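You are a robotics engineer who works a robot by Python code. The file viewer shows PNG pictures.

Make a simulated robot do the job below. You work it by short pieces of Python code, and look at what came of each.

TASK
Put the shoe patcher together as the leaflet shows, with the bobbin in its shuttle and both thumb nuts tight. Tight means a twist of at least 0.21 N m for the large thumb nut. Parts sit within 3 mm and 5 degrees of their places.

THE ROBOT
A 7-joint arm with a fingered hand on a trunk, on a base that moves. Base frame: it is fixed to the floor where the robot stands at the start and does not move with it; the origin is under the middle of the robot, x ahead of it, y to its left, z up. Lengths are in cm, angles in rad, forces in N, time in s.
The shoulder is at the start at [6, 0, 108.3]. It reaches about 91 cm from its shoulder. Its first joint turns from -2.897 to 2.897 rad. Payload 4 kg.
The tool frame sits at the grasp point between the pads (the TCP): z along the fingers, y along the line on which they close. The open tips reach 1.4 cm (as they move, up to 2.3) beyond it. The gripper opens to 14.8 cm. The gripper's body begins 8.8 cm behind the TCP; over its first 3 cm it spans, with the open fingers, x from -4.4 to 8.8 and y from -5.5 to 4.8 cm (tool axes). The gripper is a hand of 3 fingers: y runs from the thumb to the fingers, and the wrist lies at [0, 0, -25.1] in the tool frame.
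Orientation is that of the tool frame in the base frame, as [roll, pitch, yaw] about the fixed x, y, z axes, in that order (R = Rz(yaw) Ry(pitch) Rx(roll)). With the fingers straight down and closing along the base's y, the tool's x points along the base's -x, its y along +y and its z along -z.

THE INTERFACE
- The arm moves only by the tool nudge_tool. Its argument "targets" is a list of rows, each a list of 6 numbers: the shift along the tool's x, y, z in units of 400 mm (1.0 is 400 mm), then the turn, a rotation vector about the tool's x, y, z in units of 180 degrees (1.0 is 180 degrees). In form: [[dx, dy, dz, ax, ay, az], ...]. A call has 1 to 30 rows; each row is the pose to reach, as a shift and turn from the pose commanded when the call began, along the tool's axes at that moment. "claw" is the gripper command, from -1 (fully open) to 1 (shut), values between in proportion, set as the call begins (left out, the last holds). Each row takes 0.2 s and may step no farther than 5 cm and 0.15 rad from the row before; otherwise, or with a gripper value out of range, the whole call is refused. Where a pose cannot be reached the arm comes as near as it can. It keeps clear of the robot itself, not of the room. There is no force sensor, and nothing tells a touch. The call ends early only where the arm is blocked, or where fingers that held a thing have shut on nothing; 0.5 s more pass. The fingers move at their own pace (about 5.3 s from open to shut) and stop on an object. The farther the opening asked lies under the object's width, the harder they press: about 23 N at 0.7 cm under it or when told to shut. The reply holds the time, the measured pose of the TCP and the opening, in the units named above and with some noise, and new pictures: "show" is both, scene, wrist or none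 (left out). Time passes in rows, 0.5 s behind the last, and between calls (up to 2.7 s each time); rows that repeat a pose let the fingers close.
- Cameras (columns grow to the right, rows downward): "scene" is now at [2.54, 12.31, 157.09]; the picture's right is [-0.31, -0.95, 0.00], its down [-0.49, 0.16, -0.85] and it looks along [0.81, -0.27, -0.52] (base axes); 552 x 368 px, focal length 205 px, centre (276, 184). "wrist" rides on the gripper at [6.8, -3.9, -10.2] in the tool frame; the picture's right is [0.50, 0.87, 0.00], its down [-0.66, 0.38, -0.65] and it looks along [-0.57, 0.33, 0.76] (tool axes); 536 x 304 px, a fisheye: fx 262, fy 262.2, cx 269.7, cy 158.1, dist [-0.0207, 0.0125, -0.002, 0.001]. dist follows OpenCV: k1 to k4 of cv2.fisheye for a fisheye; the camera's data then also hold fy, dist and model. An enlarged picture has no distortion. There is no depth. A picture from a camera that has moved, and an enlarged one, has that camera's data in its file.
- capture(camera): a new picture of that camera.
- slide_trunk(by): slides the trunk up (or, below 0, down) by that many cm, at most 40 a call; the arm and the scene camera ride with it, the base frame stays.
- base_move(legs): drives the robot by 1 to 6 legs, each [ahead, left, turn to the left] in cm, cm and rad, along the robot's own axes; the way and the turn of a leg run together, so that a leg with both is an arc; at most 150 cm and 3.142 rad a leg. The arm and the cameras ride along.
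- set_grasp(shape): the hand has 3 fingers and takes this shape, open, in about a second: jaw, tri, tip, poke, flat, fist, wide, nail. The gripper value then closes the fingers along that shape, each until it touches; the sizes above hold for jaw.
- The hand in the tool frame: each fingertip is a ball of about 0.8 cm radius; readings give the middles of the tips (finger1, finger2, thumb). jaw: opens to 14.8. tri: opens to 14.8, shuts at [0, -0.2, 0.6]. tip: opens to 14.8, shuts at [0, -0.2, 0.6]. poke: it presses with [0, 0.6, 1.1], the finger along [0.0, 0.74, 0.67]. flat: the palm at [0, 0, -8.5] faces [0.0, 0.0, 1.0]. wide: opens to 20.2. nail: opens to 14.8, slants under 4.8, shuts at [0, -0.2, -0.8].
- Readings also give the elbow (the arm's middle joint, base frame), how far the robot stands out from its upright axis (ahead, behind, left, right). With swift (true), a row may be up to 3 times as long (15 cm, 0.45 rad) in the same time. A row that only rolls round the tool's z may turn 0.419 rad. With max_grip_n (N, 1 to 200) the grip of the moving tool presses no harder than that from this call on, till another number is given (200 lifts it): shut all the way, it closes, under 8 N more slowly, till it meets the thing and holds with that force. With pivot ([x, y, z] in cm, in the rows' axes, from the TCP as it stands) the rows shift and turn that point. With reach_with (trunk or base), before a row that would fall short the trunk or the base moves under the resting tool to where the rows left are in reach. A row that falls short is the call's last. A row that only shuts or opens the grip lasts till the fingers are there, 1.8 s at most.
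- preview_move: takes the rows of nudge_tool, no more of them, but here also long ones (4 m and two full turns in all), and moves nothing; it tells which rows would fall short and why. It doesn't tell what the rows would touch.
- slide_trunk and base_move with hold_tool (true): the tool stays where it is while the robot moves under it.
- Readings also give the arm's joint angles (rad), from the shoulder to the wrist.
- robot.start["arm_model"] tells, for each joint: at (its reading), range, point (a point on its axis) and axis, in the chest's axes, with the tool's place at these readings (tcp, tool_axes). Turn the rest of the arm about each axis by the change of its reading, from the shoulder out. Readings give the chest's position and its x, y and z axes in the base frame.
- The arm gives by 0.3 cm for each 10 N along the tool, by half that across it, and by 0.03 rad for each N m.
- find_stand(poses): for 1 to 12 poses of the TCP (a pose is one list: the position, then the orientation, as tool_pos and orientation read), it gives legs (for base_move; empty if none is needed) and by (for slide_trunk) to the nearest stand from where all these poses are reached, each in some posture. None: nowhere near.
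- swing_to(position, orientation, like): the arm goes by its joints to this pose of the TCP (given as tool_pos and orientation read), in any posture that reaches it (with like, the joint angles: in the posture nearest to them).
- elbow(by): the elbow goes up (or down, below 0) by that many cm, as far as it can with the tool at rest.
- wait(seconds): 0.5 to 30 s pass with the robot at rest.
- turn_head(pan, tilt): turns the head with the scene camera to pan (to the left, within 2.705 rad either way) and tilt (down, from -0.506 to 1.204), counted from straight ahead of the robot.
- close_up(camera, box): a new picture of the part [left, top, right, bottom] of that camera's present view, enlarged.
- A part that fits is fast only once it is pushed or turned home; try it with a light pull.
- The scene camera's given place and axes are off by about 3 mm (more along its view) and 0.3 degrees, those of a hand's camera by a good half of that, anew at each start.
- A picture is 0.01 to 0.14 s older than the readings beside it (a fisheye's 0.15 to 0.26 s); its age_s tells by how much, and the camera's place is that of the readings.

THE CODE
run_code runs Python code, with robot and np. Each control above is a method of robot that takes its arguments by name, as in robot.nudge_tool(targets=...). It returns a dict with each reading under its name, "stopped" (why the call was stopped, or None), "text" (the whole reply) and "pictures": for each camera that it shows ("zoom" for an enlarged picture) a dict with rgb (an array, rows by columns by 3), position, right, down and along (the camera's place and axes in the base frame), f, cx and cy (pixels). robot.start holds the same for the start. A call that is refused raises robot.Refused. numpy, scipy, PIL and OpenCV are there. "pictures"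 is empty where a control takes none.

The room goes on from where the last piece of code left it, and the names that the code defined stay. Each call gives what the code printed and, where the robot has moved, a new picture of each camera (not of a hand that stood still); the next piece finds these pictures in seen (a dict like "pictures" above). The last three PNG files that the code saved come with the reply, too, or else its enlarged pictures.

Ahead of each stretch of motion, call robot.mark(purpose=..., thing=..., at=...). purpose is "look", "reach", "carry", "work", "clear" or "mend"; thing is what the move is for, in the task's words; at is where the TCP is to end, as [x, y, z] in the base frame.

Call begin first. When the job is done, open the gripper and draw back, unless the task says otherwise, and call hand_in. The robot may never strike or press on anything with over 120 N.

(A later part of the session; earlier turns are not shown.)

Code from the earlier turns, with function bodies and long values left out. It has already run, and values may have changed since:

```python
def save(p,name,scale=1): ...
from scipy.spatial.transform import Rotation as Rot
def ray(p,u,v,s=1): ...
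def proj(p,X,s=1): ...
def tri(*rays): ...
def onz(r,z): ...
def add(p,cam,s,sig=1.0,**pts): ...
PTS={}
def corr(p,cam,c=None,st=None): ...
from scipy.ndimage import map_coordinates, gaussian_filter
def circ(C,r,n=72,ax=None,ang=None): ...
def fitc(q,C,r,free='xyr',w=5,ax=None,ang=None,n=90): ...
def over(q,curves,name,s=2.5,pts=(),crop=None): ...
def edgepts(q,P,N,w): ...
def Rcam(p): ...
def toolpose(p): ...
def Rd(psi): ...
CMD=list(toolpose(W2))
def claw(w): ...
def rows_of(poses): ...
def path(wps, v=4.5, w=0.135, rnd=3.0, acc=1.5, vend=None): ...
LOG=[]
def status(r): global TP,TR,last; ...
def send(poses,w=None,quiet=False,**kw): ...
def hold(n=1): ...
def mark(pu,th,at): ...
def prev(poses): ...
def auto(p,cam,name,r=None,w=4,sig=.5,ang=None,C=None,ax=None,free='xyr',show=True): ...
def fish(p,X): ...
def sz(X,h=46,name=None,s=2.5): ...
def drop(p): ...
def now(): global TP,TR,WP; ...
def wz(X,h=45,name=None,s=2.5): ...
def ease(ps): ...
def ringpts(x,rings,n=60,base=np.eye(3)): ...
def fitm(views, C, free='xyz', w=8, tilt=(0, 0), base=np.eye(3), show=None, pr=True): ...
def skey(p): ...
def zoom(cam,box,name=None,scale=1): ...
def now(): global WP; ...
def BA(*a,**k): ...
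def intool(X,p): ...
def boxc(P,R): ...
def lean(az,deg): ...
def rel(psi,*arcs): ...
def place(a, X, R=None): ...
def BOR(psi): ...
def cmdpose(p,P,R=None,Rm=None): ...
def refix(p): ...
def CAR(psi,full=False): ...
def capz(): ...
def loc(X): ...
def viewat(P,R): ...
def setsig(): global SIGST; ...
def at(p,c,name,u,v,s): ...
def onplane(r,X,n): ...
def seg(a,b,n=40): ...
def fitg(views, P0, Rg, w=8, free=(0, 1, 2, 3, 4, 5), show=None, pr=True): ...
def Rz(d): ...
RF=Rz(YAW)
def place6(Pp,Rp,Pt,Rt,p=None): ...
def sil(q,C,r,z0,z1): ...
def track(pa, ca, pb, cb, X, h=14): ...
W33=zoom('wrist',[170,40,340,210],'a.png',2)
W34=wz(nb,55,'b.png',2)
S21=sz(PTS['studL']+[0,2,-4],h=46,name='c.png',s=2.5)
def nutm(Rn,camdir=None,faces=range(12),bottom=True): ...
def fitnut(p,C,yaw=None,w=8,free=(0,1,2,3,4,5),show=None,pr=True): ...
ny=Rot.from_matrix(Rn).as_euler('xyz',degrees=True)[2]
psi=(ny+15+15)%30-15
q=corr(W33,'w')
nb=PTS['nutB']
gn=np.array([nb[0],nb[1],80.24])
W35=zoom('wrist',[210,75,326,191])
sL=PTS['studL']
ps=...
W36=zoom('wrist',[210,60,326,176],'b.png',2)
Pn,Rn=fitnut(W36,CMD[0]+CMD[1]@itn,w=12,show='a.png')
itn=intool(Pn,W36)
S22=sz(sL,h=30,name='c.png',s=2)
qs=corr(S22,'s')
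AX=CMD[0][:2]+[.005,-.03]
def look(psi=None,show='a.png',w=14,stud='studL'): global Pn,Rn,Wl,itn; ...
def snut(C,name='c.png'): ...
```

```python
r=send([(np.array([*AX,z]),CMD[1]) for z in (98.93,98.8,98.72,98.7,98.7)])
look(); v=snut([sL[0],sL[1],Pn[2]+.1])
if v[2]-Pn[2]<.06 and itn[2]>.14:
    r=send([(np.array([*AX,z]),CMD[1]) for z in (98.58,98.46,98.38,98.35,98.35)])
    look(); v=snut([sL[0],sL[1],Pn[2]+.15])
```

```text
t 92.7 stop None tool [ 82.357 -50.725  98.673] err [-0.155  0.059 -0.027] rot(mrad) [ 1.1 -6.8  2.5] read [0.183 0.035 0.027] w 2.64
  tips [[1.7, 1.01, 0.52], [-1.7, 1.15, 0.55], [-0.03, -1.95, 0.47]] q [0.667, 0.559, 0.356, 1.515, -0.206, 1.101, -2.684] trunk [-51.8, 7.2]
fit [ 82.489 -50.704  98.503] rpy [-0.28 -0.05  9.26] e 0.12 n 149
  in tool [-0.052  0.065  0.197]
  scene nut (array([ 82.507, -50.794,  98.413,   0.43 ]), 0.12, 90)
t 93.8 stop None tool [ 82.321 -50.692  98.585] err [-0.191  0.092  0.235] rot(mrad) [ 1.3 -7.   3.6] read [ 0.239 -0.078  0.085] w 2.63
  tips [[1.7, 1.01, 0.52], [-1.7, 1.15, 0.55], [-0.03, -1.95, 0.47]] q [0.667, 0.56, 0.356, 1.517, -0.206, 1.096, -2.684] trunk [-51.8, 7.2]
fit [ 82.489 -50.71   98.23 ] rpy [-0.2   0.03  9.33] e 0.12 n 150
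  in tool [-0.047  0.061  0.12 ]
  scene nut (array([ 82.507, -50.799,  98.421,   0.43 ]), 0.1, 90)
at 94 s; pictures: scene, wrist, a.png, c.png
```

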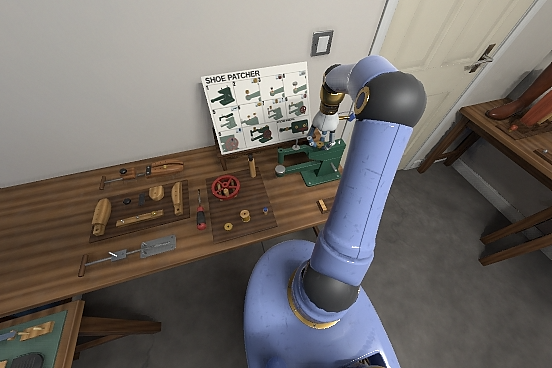

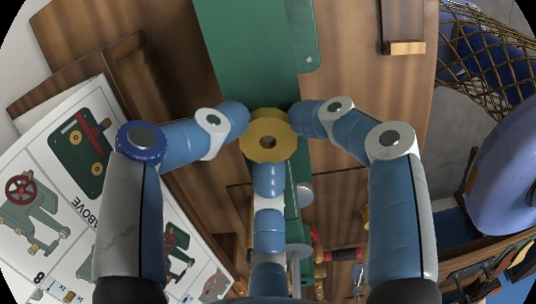

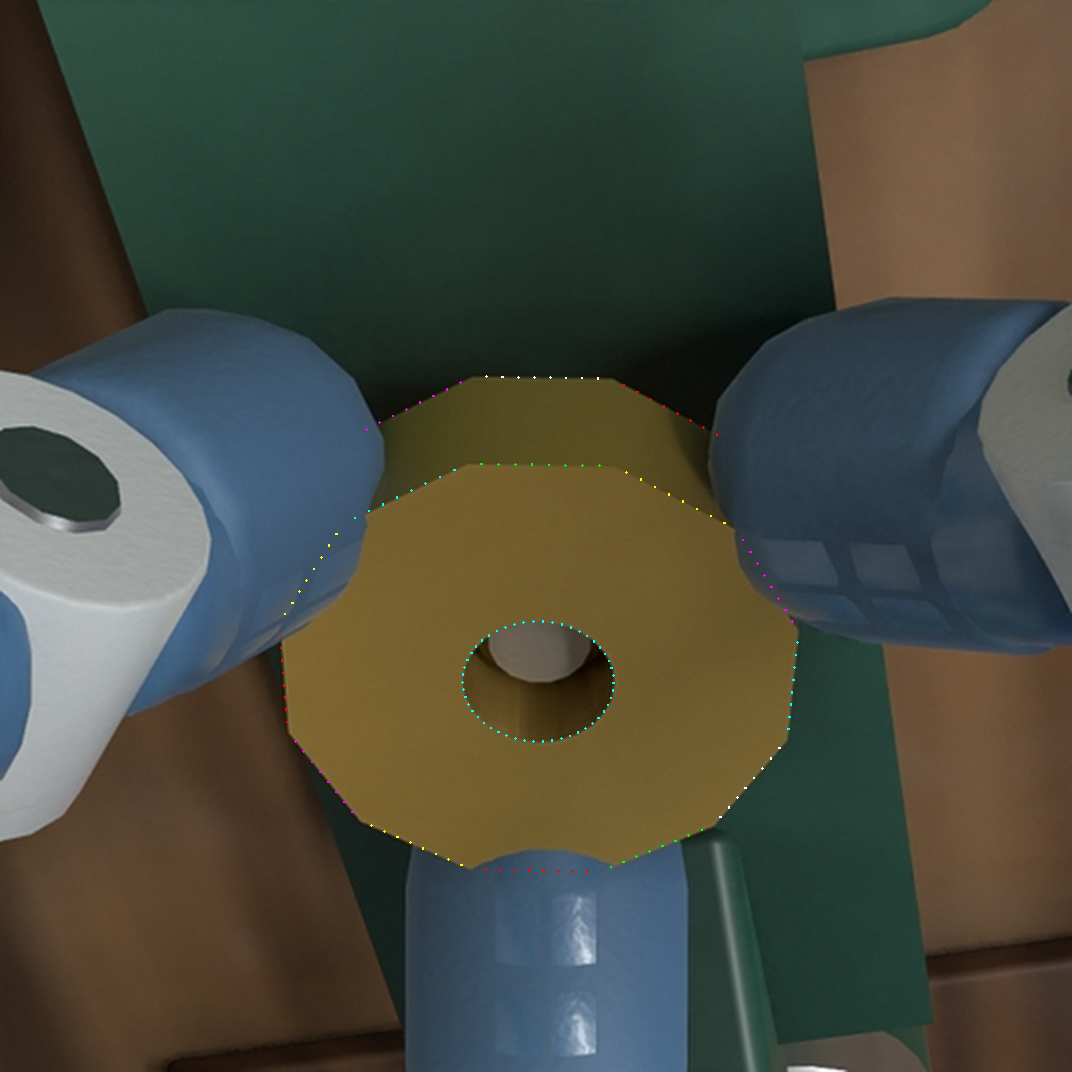

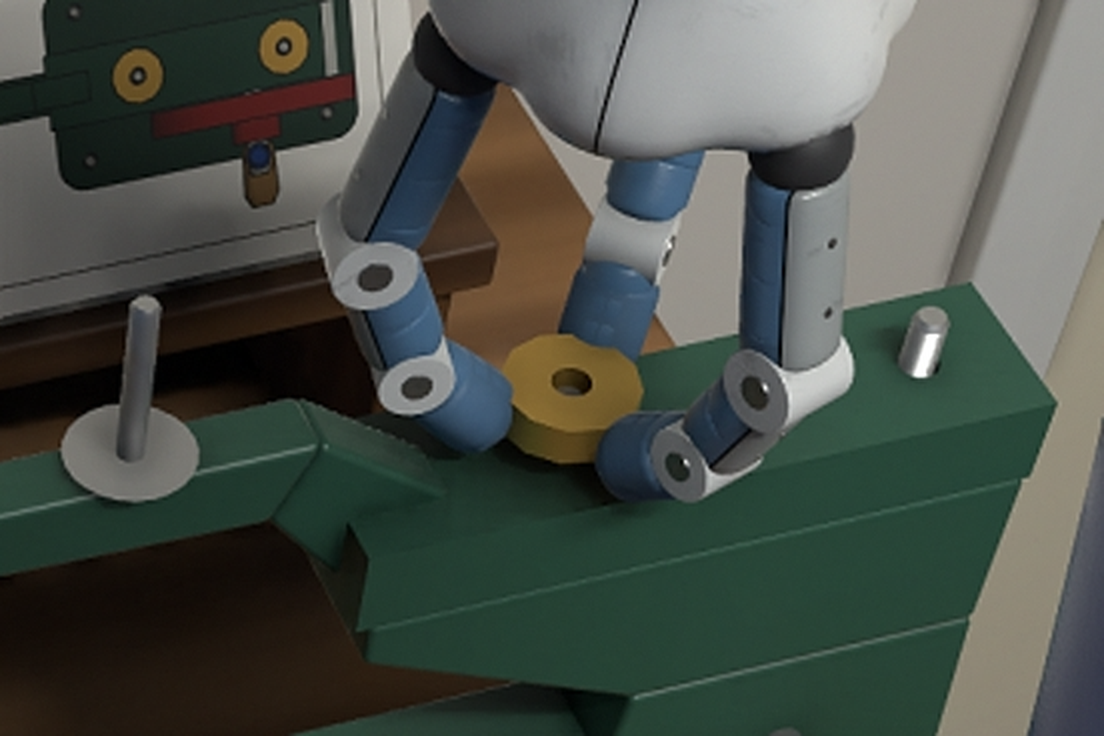

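```python
CN=np.array([82.497,-50.73]); off=np.array([itn[0],itn[1],0])
def roll(p0,p1,z0,z1,step=22,off=np.zeros(3),tail=True,zf=None):
    L=abs(p1-p0); acc=9.; s=np.linspace(0,L,800); sm=(s[1:]+s[:-1])/2
    T=np.r_[0,np.cumsum(np.diff(s)/np.minimum(step,np.sqrt(2*acc*np.minimum(sm,L-sm))))]; n=int(np.ceil(T[-1]))
    f=np.interp(np.linspace(0,T[-1],n+1)[1:],T,s)/L
    out=[(np.array([*CN,z0+(z1-z0)*a if zf is None else zf(a)])-Rd(p0+(p1-p0)*a)@off,Rd(p0+(p1-p0)*a)) for a in f]
    return ease(out) if tail else out
def rows_of(poses):
    P,R=CMD; out=[]; pv=np.zeros(3)
    for p,r in poses:
        rv=Rot.from_matrix(R.T@r).as_rotvec()
        out.append([*map(float,R.T@(np.asarray(p)-P)/40),*map(float,rv/np.pi)])
    return out
mark('work','thumb nut',[*CN,98.3])
ps=roll(55,-265,98.42,98.32,off=off); prev(ps)
r=send(ps)
look(); v=snut([sL[0],sL[1],98.3])
```

```text
19 would fall short: row 10, 11, 12, 13, 14, 15 (row 10: joint 6, 7 at its end (1 is at the shoulder); short by 0.0 cm and 1.92 rad; another posture of the arm reaches the last pose; with reach_with the robot looks for a place from which the rows are in reach)
fingertips at the last pose, as now bent (base frame): [[81.7, -52.5, 97.8], [81.4, -49.1, 97.8], [84.5, -50.5, 97.8]]
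t 97.8 stop None tool [ 82.392 -50.768  98.548] err [-0.171  0.004  0.228] rot(mrad) [ 3.7  1.  -3.2] read [0.168 0.158 0.002] w 2.73
  tips [[1.7, 1.01, 0.52], [-1.7, 1.15, 0.55], [-0.03, -1.95, 0.47]] q [-0.117, 0.679, -0.813, 1.508, 0.518, 1.182, 2.388] trunk [-51.8, 7.2]
fit [ 82.506 -50.734  98.208] rpy [ 0.04  0.3  20.3 ] e 0.12 n 150
  in tool [-0.043  0.053  0.112]
numpy/_core/fromnumeric.py:3860: RuntimeWarning: Mean of empty slice.
  return _methods._mean(a, axis=axis, dtype=dtype,
numpy/_core/_methods.py:144: RuntimeWarning: invalid value encountered in scalar divide
  ret = ret.dtype.type(ret / rcount)
  scene nut (array([ 82.507, -50.754,  98.3  ,   0.43 ]), nan, 0)
at 98 s; pictures: scene, wrist, a.png, c.png
```

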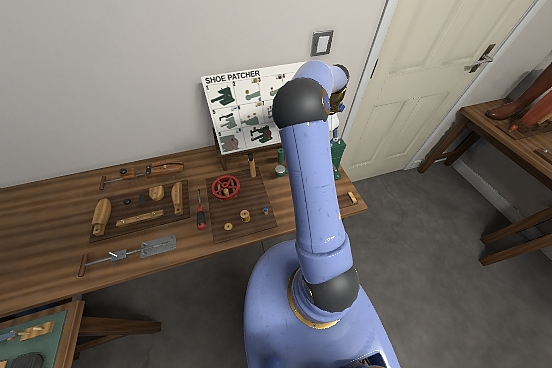

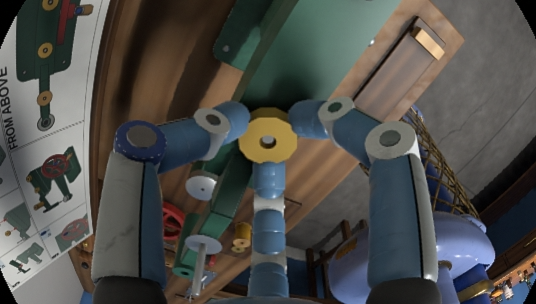

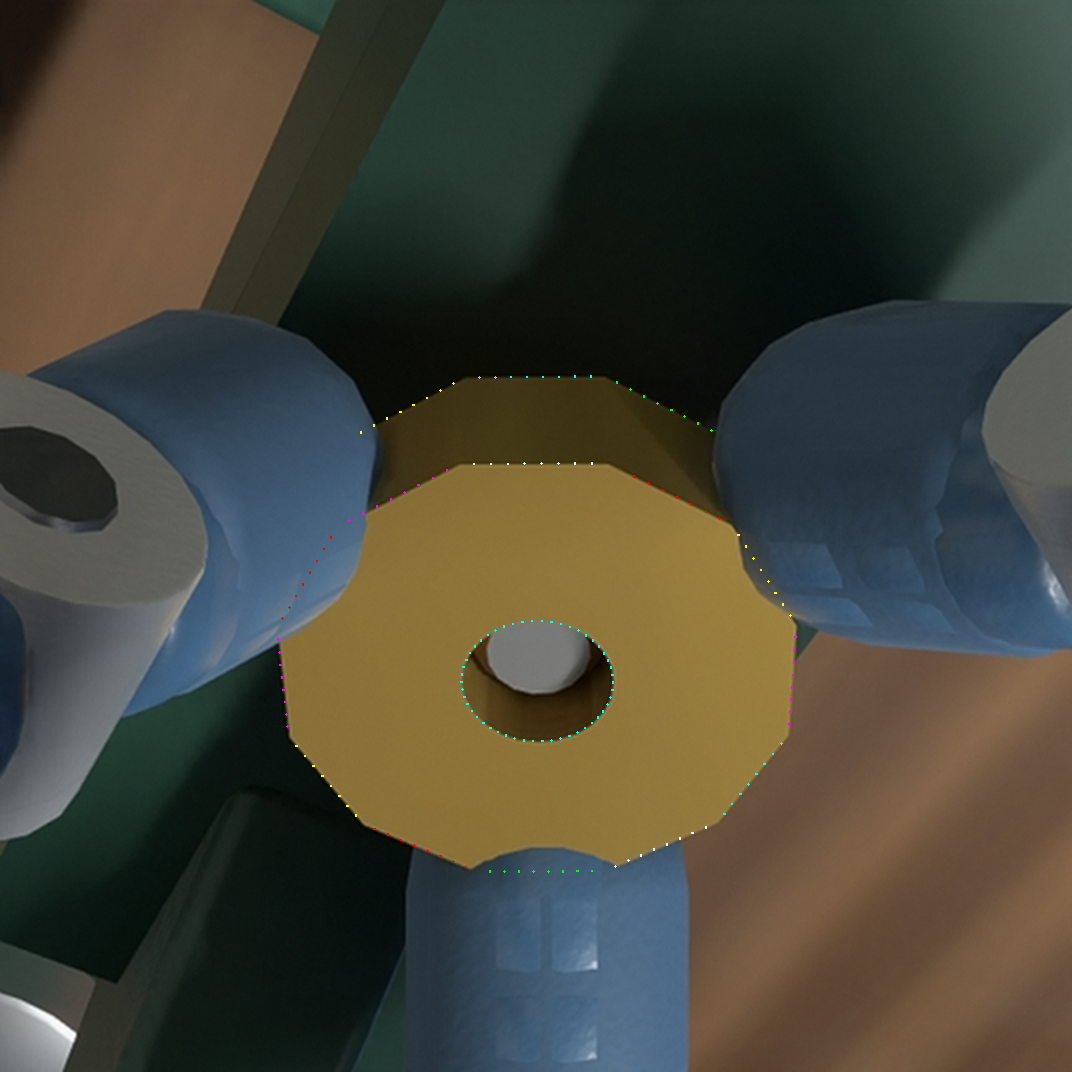

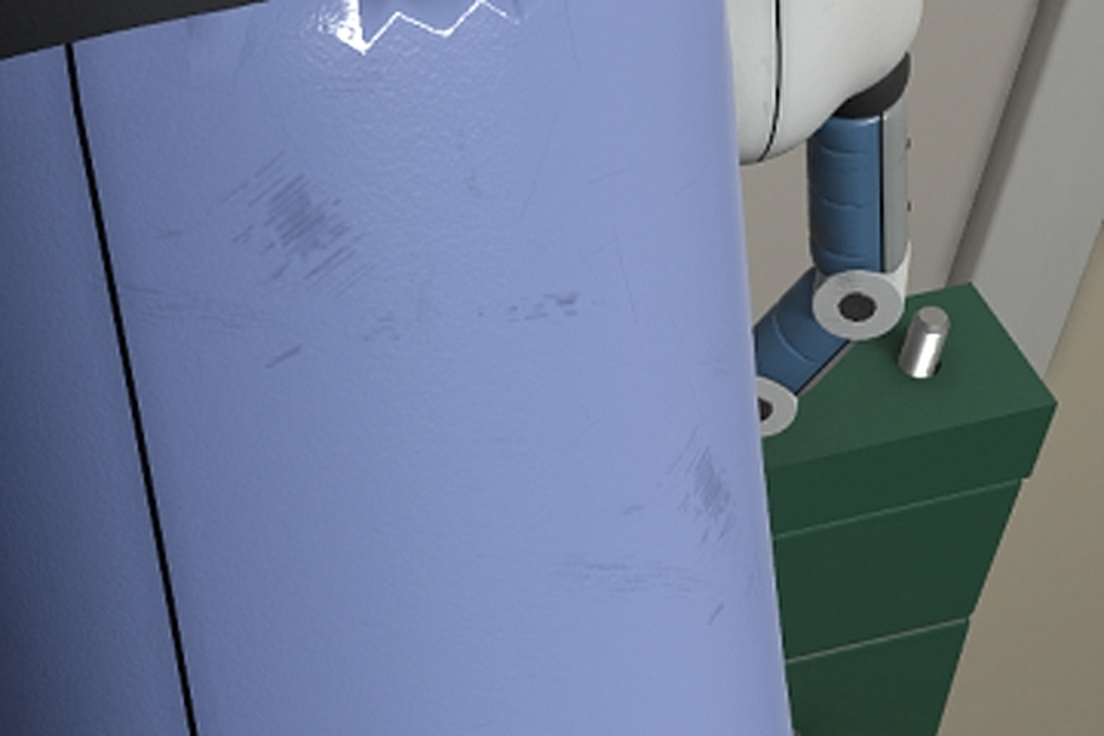

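```python
def rows_of(poses):
    P,R=CMD; out=[]; pv=np.zeros(3)
    for p,r in poses:
        rv=Rot.from_matrix(R.T@r).as_rotvec(); n=np.linalg.norm(rv)
        if np.linalg.norm(pv)>2.5:
            u=rv/n if n>1e-7 else pv/np.linalg.norm(pv)
            rv=min((rv+2*np.pi*k*u for k in (-1,0,1)),key=lambda c:np.linalg.norm(c-pv))
        pv=rv
        out.append([*map(float,R.T@(np.asarray(p)-P)/40),*map(float,rv/np.pi)])
    return out
def tipdepth(guess):
    q=corr(Wl,'w'); an=np.degrees(np.arctan2(*(Pn-q['position'])[1::-1]))
    v,e,n=fitc(q,Pn+Rn@[0,0,guess],.3,'z',w=6,ang=(an-70,an+70)); print('  stud tip over nut top',round(v[2]-Pn[2],3),e,n); return v[2]-Pn[2]
td=tipdepth(-.3)
ps=roll(-265,65,98.55,98.55); 
try: prev(ps)
except Exception as e: print(e)
```

```text
stud tip over nut top -0.288 0.08 90
20 every row is in reach
fingertips at the last pose, as now bent (base frame): [[80.9, -51.8, 98.1], [82.3, -48.6, 98.1], [84.3, -51.5, 98.1]]
at 98 s; pictures: scene, wrist
```

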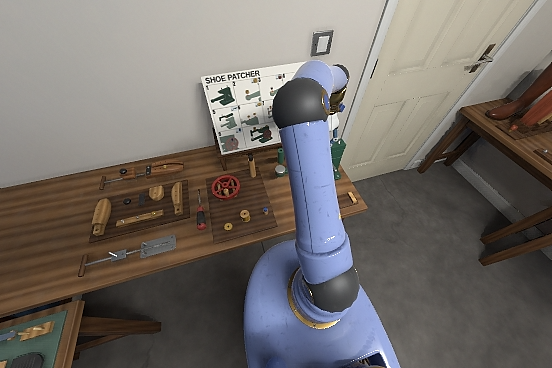

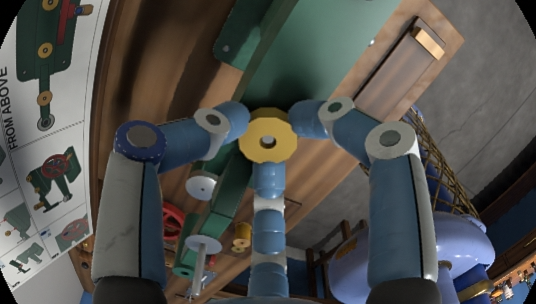

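```python
def back(p0,p1,ztop):
    zg=ztop+.2; P=CMD[0].copy(); R=CMD[1]
    pre=[(np.array([P[0],P[1],zg-.03]),R),(np.array([*CN,zg+.05]),R)]
    ps=roll(p0,p1,0,0,tail=False,zf=lambda a:zg+.05*(1-a)+.32*min(1,a*9,(1-a)*9))
    return send(pre+ps,w=3.7,quiet=True)
def stroke(p0,p1,ztop,F=10,step=22):
    zg=ztop+.2
    r=send([(np.array([*CN,zg]),Rd(p0))]*2,w=2.0,max_grip_n=F,quiet=True)
    return send(roll(p0,p1,zg-.04,zg-.06-.125*abs(p1-p0)/360,step=step))
r=back(-265,65,98.03-td); print(r['joint angles'])
now(); Wl=zoom('wrist',[210,70,326,186]); Pn,Rn=fitnut(Wl,np.array([*CN,98.03-td]),w=14,show='b.png'); td=tipdepth(td)
ps=roll(65,-295,CMD[0][2],CMD[0][2]); prev(ps)
if not r['stopped'] and abs(td+.288)<.06:
    r=stroke(65,-295,98.03-td); look(); td=tipdepth(td+.125)
```

```text
t 102.1 stop None tool [ 82.434 -50.709  98.632] err [-0.063  0.021  0.115] rot(mrad) [0.2 1.4 1.7] read [ 0.036 -0.001 -0.062] w 3.62
[0.696, 0.571, 0.408, 1.513, -0.243, 1.11, -2.831]
fit [ 82.479 -50.775  98.341] rpy [-0.1   0.05 21.68] e 0.12 n 168
  stud tip over nut top -0.29 0.07 90
21 every row is in reach
fingertips at the last pose, as now bent (base frame): [[80.4, -52.2, 97.9], [82.3, -48.0, 97.9], [84.9, -51.8, 97.9]]
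t 103.2 stop None tool [ 82.504 -50.672  98.514] err [ 0.007  0.058 -0.006] rot(mrad) [ 0.5  0.2 -3.1] read [-0.014 -0.038  0.006] w 2.67
t 107.7 stop None tool [ 82.391 -50.606  98.365] err [-0.106  0.124  0.03 ] rot(mrad) [ 2.3 -5.1  0.5] read [ 0.159 -0.114 -0.015] w 2.59
  tips [[1.72, 0.98, 0.52], [-1.66, 1.0, 0.6], [0.02, -2.01, 0.49]] q [-0.188, 0.726, -0.939, 1.518, 0.614, 1.208, 2.843] trunk [-51.8, 7.2]
fit [ 82.475 -50.724  98.258] rpy [-0.21  0.02 21.91] e 0.11 n 153
  in tool [0.004 0.023 0.077]
  stud tip over nut top -0.167 0.08 90
at 108 s; pictures: scene, wrist, b.png, a.png
```

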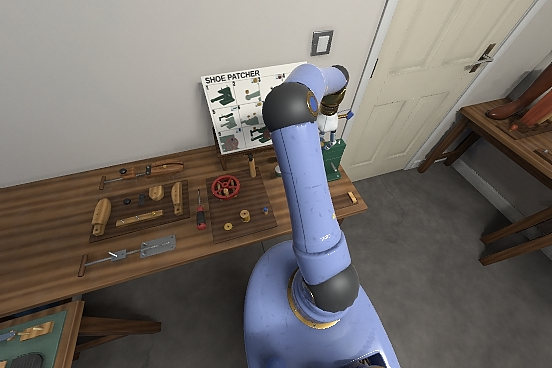

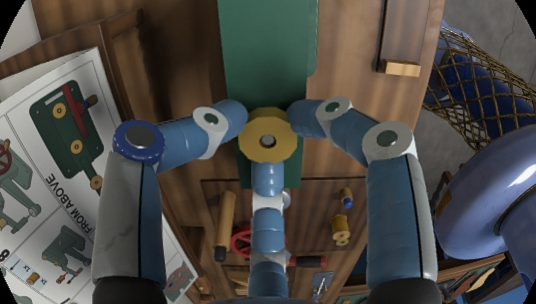

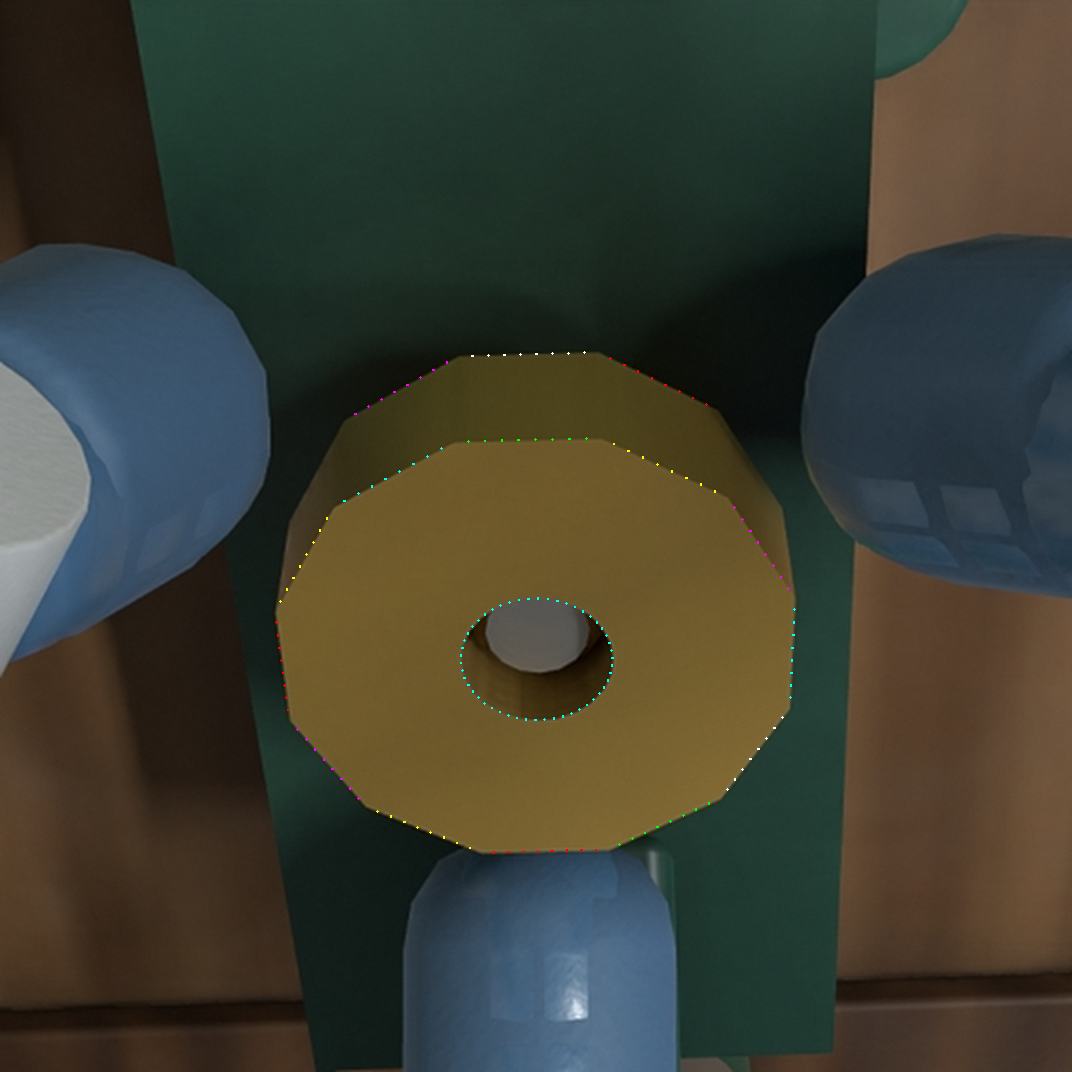

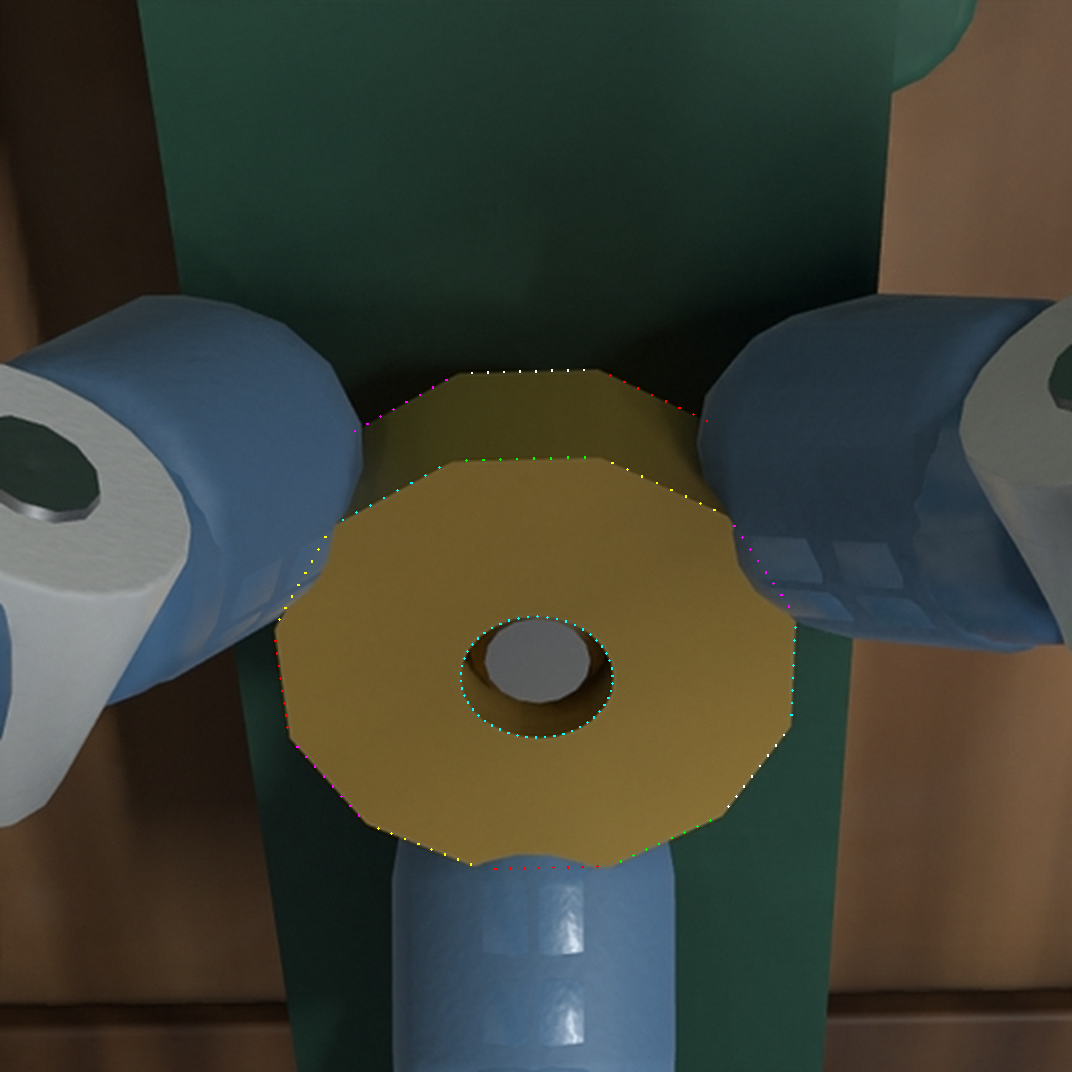

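```python
for i in range(2):
    zt=98.03-td+.1
    r=back(-295,65,zt)
    if r['stopped']: break
    r=stroke(65,-295,zt); itn=np.array([0,.02,.17]); look(); t0=td; td=tipdepth(td+.125)
    if r['stopped'] or abs(td-t0-.125)>.02: break
```

```text
t 112.4 stop None tool [ 82.366 -50.751  98.463] err [-0.131 -0.021 -0.034] rot(mrad) [-0.9  0.4  2.7] read [ 0.204 -0.009  0.007] w 3.67
t 114.0 stop None tool [ 82.371 -50.683  98.426] err [-0.126  0.047 -0.071] rot(mrad) [-0.5  0.5 -3. ] read [ 0.189  0.043 -0.046] w 2.67
t 118.4 stop None tool [ 82.333 -50.671  98.452] err [-0.164  0.059  0.14 ] rot(mrad) [ 1.6 -0.7 -3. ] read [ 0.227  0.051 -0.062] w 2.69
  tips [[1.69, 0.95, 0.54], [-1.76, 1.05, 0.53], [-0.01, -2.02, 0.54]] q [-0.192, 0.731, -0.946, 1.517, 0.618, 1.215, 2.845] trunk [-51.8, 7.2]
fit [ 82.488 -50.681  98.102] rpy [-0.2   0.09 23.64] e 0.12 n 148
  in tool [-0.04   0.029  0.21 ]
  stud tip over nut top -0.042 0.09 88
t 124.0 stop None tool [ 82.406 -50.698  98.509] err [-0.091  0.032  0.137] rot(mrad) [-1.7  3.4  1.5] read [ 0.074  0.018 -0.059] w 3.85
t 125.4 stop None tool [ 82.311 -50.702  98.353] err [-0.186  0.028 -0.019] rot(mrad) [-1.2  3.3 -0.4] read [0.189 0.012 0.047] w 2.69
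t 129.9 stop None tool [ 82.437 -50.688  98.213] err [-0.06   0.042  0.025] rot(mrad) [ 2.1 -5.9 -0.5] read [ 0.073 -0.002  0.037] w 2.73
  tips [[1.72, 1.02, 0.42], [-1.66, 1.01, 0.45], [-0.03, -2.04, 0.48]] q [-0.206, 0.745, -0.977, 1.52, 0.648, 1.22, 2.822] trunk [-51.8, 7.2]
fit [ 82.457 -50.7    97.959] rpy [-0.19  0.01 25.27] e 0.11 n 149
  in tool [-0.009  0.05   0.228]
  stud tip over nut top 0.082 0.12 85
at 130 s; pictures: scene, wrist, a.png
```

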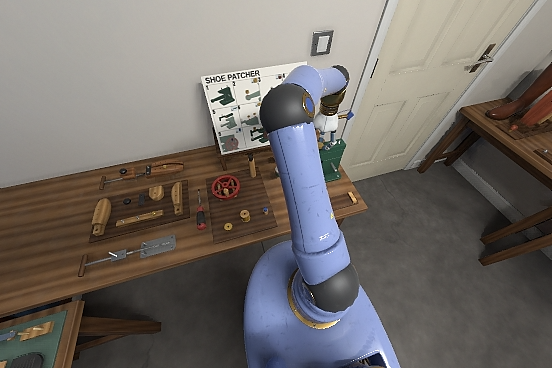

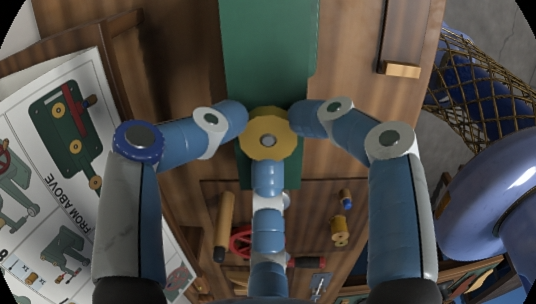

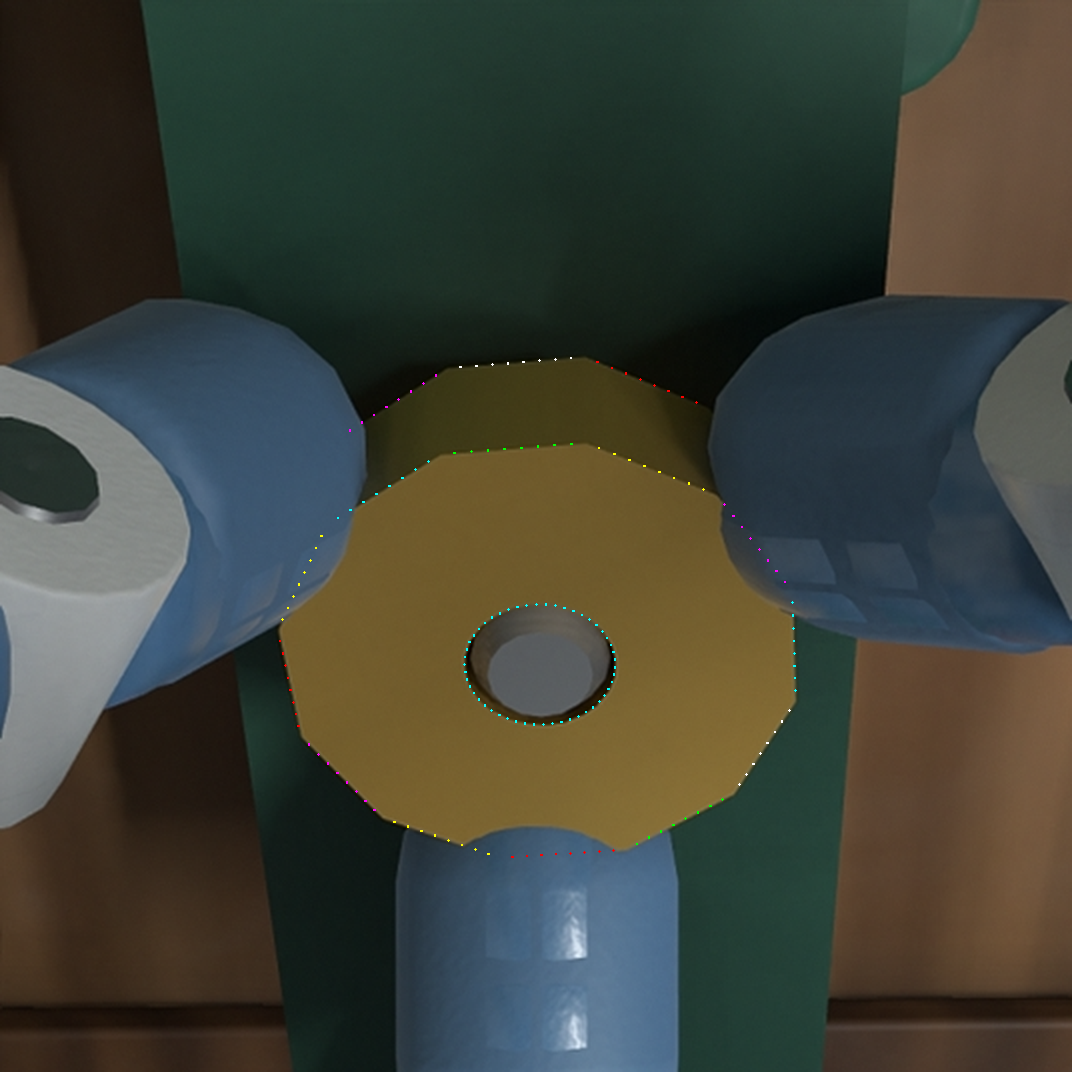

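```python
def yawerr(r):
    a=Rot.from_matrix(TR@CMD[1].T).as_rotvec()[2]; b=Rot.from_matrix(Rot.from_euler('xyz',r['orientation']).as_matrix()@CMD[1].T).as_rotvec()[2]
    return round(a*1000,1),round(b*1000,1)
def lag(psi): return (Rot.from_matrix(Rn).as_euler('xyz',degrees=True)[2]-psi)%30-15
def more(p0,p1,step=15):
    z=CMD[0][2]; return send(roll(p0,p1,z,z-.125*abs(p1-p0)/360,step=step),quiet=True)
zt=98.03-td+.12
r=back(-295,70,zt)
r=stroke(70,-200,zt); psi=-200; look(); td=tipdepth(td+.094); print('lag',lag(psi),yawerr(r))
while abs(lag(psi))<4 and psi>-285 and not r['stopped']:
    r=more(psi,psi-44); psi-=44; look(); td=tipdepth(td+.015); print('psi',psi,'lag',lag(psi),yawerr(r))
```

```text
t 135.4 stop None tool [ 82.265 -50.769  98.19 ] err [-0.232 -0.039 -0.077] rot(mrad) [0.9 2.4 5.3] read [0.195 0.109 0.11 ] w 3.78
t 136.7 stop None tool [ 82.326 -50.622  98.216] err [-0.171  0.108 -0.051] rot(mrad) [-0.8  1.8  2.2] read [ 0.134 -0.018  0.014] w 2.91
t 140.3 stop None tool [ 82.174 -50.921  98.14 ] err [-0.323 -0.191  0.026] rot(mrad) [-0.5 -3.9  2.1] read [0.166 0.131 0.07 ] w 2.75
  tips [[1.53, 1.13, 0.51], [-1.51, 1.11, 0.48], [-0.01, -2.14, 0.52]] q [0.003, 0.609, -0.606, 1.525, 0.372, 1.121, 1.347] trunk [-51.8, 7.2]
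fit [ 82.511 -50.76   97.772] rpy [ 3.76 -2.46 20.08] e 0.55 n 56
  in tool [0.022 0.024 0.342]
  stud tip over nut top 0.036 0.82 54
lag -4.924624725057015 (np.float64(2.1), np.float64(0.1))
at 140 s; pictures: scene, wrist, a.png
```

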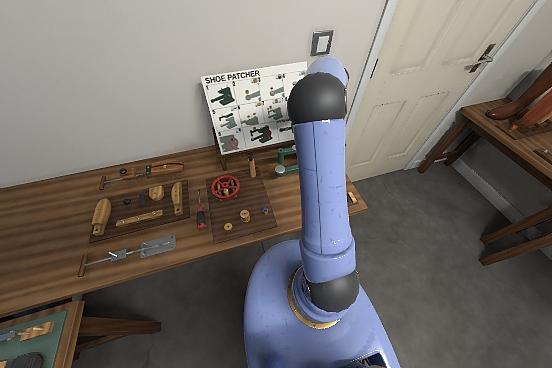

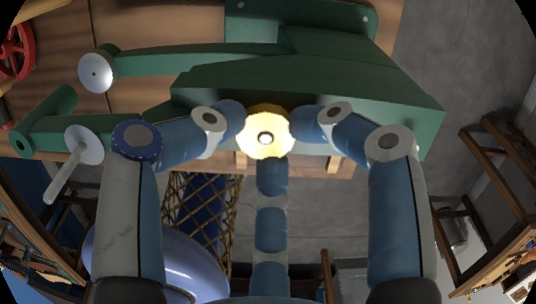

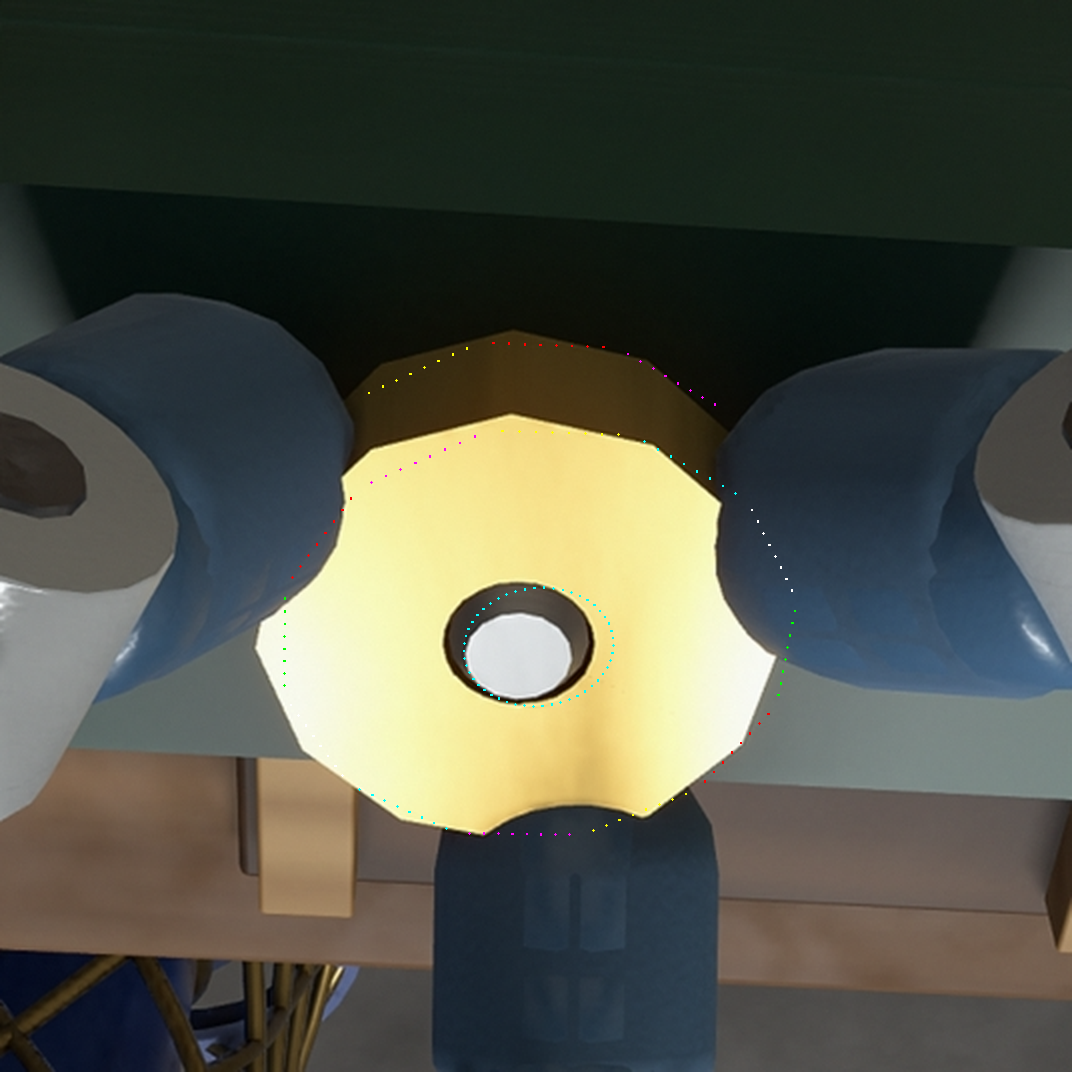

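```python
q=corr(Wl,'w'); C=onz(ray(q,519,642,2),CMD[0][2]-.25)
Pn,Rn=fitnut(Wl,C,w=3,show='a.png'); itn=intool(Pn,Wl); print(itn,'lag',lag(psi)); td=tipdepth(.15)
for L in LOG[-8:]: print(L[4]['fingertips'],L[4]['width'],L[4]['orientation'])
p=zoom('wrist',[100,60,440,260],'b.png',2)
```

```text
fit [ 82.58  -50.631  97.852] rpy [-0.04 -0.19 10.91] e 0.09 n 134
[ 0.043 -0.121  0.262] lag -14.085006347681514
  stud tip over nut top 0.117 0.12 90
[[1.7, 0.93, 0.47], [-1.69, 1.01, 0.63], [-0.01, -2.02, 0.54]] 2.67 [3.139, -0.001, -2.01]
[[1.69, 0.95, 0.54], [-1.76, 1.05, 0.53], [-0.01, -2.02, 0.54]] 2.69 [-3.14, 0.001, -2.014]
[[2.19, 1.25, 0.54], [-2.23, 1.33, 0.62], [-0.04, -2.6, 0.59]] 3.85 [3.139, -0.002, -2.007]
[[1.72, 1.02, 0.42], [-1.66, 1.01, 0.45], [-0.03, -2.04, 0.48]] 2.69 [3.139, -0.002, -2.008]
[[1.72, 1.02, 0.42], [-1.66, 1.01, 0.45], [-0.03, -2.04, 0.48]] 2.73 [-3.137, 0.005, -2.007]
[[2.26, 1.29, 0.56], [-2.33, 1.33, 0.61], [0.03, -2.64, 0.5]] 3.78 [3.138, -0.002, -1.915]
[[1.78, 1.05, 0.52], [-1.71, 1.04, 0.48], [-0.01, -2.14, 0.52]] 2.91 [3.138, 0.001, -1.918]
[[1.53, 1.13, 0.51], [-1.51, 1.11, 0.48], [-0.01, -2.14, 0.52]] 2.75 [3.141, -0.003, -0.349]
at 140 s; pictures: a.png, b.png
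```

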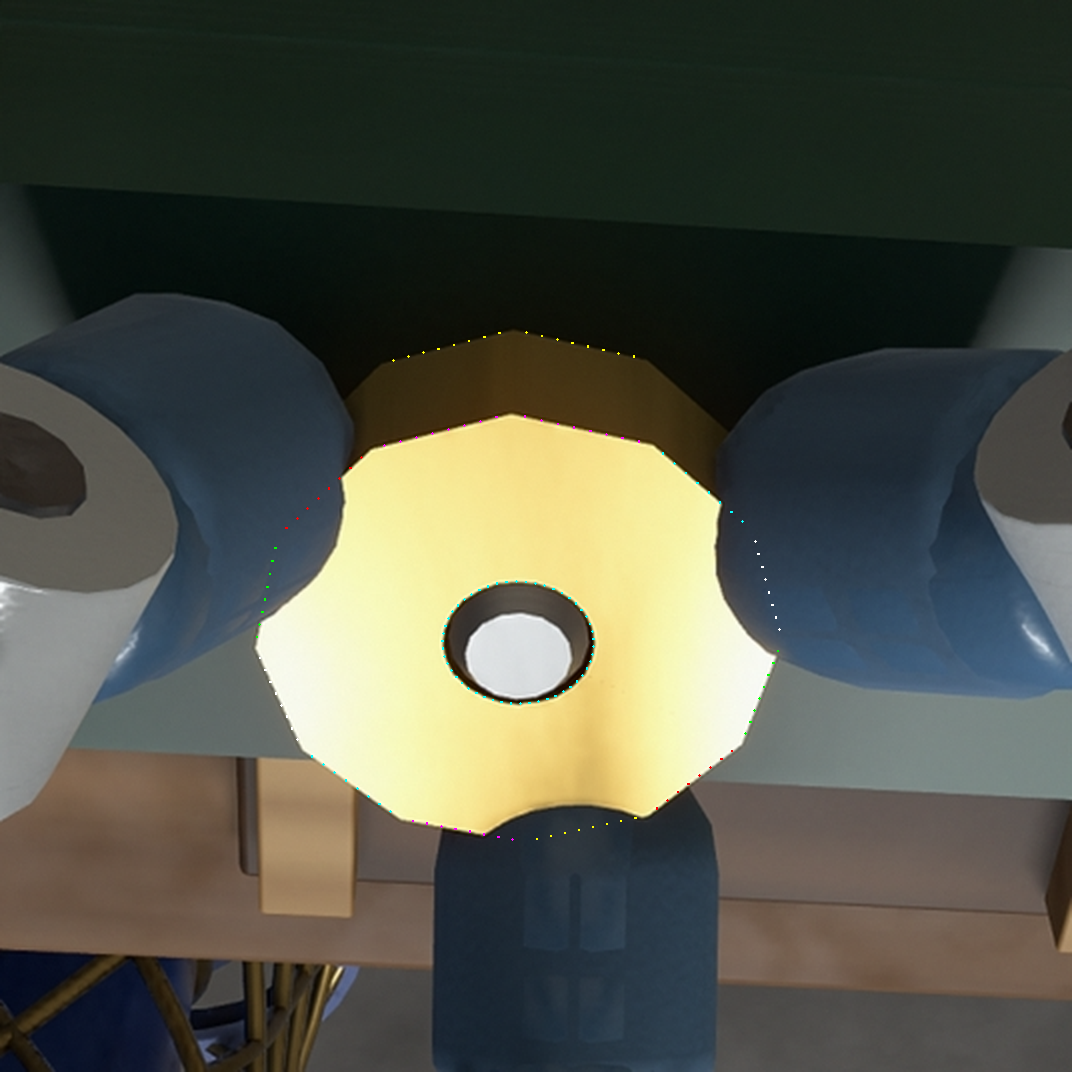

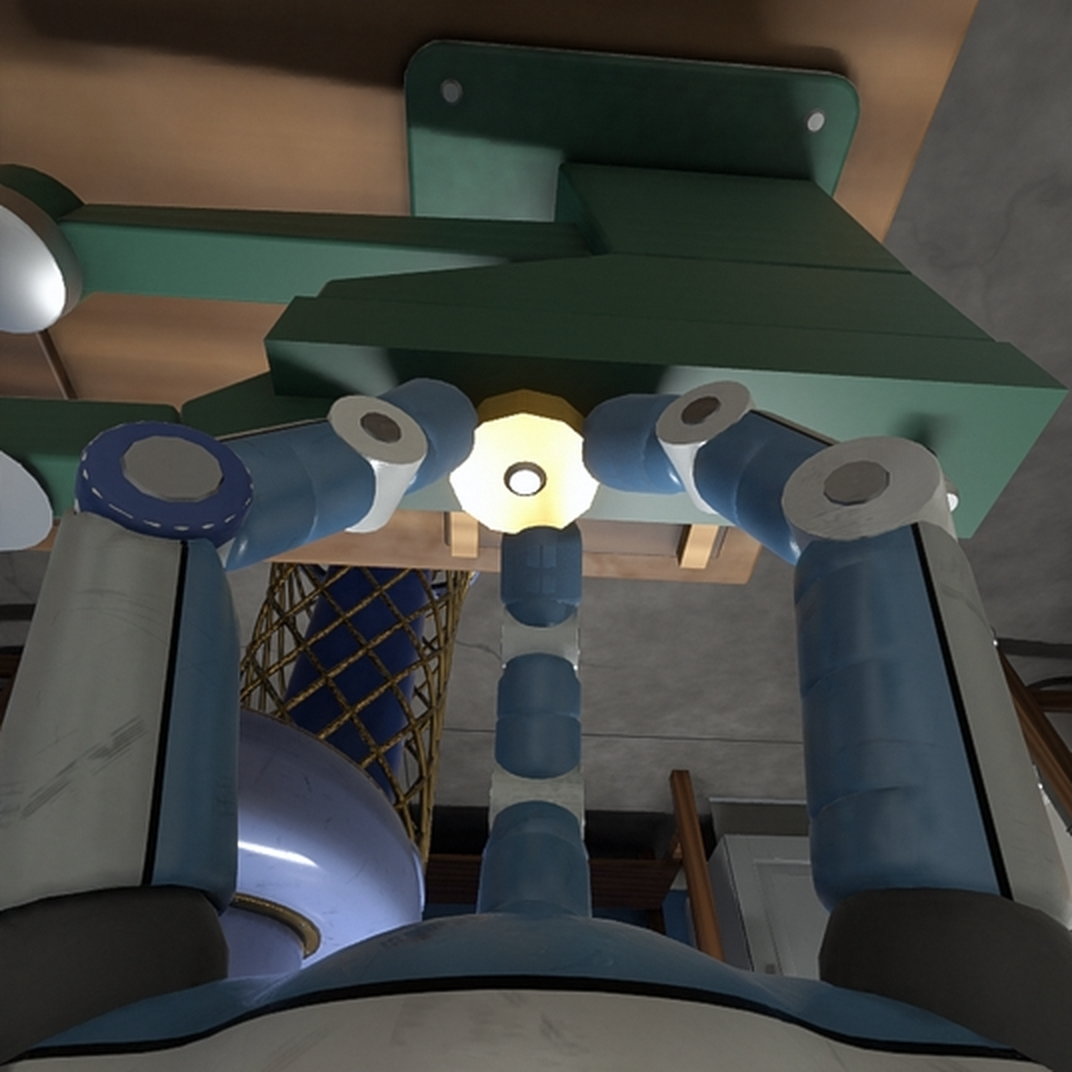

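```python
def armpose(show=None):
    p=zoom('wrist',[150,40,450,200]); q=corr(p,'w')
    cs=[seg([2,-10.5,0],[2,5,0]),seg([-1.8,-10.8,0],[1.8,-10.8,0]),seg([2,-10.8,-.1],[2,-10.8,-2.1],15),seg([2,5.2,-.1],[2,5.2,-2.1],15),seg([-2,-6,0],[-2,-2,0],20),seg([-2,1.5,0],[-2,3,0],10),seg([1,5.2,0],[1.9,5.2,0],8)]
    return fitg([(q,cs)],np.array([Pn[0],Pn[1],Pn[2]-1.35]),Rz(6.4),w=6,show=show)
Pa,Rar=armpose('b.png'); print('nut top over arm',Pn[2]-Pa[2])
y0=Rot.from_matrix(Rn).as_euler('xyz',degrees=True)[2]
z=CMD[0][2]+.03
r=send([(np.array([*CN,z]),Rd(psi-d)) for d in (0,0.5,3,7,11,14,15,15)],w=1.5,max_grip_n=20); psi-=15
look(w=20); td=tipdepth(td); print('psi',psi,'lag',lag(psi),yawerr(r),'nut turned',Rot.from_matrix(Rn).as_euler('xyz',degrees=True)[2]-y0)
```

```text
fit [ 82.56  -50.705  96.525] rpy [-0.04  0.05  6.11] e 0.04 n 145
nut top over arm 1.3272644603585775
t 142.0 stop None tool [ 82.234 -50.95   98.266] err [-0.263 -0.22   0.122] rot(mrad) [ 3.2 -0.8  3.8] read [-0.024  0.22  -0.146] w 2.83
  tips [[1.5, 0.84, 0.46], [-1.32, 1.08, 0.5], [-0.01, -2.14, 0.52]] q [-0.028, 0.627, -0.66, 1.522, 0.41, 1.138, 1.58] trunk [-51.8, 7.2]
fit [ 82.702 -50.616  97.916] rpy [ 0.41 -0.31  0.7 ] e 0.08 n 135
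  in tool [ 0.104 -0.21   0.229]
  stud tip over nut top 0.12 0.12 90
psi -215 lag -9.302855754321769 (np.float64(3.8), np.float64(3.9)) nut turned -10.21784940664023
at 142 s; pictures: scene, wrist, b.png, a.png
```

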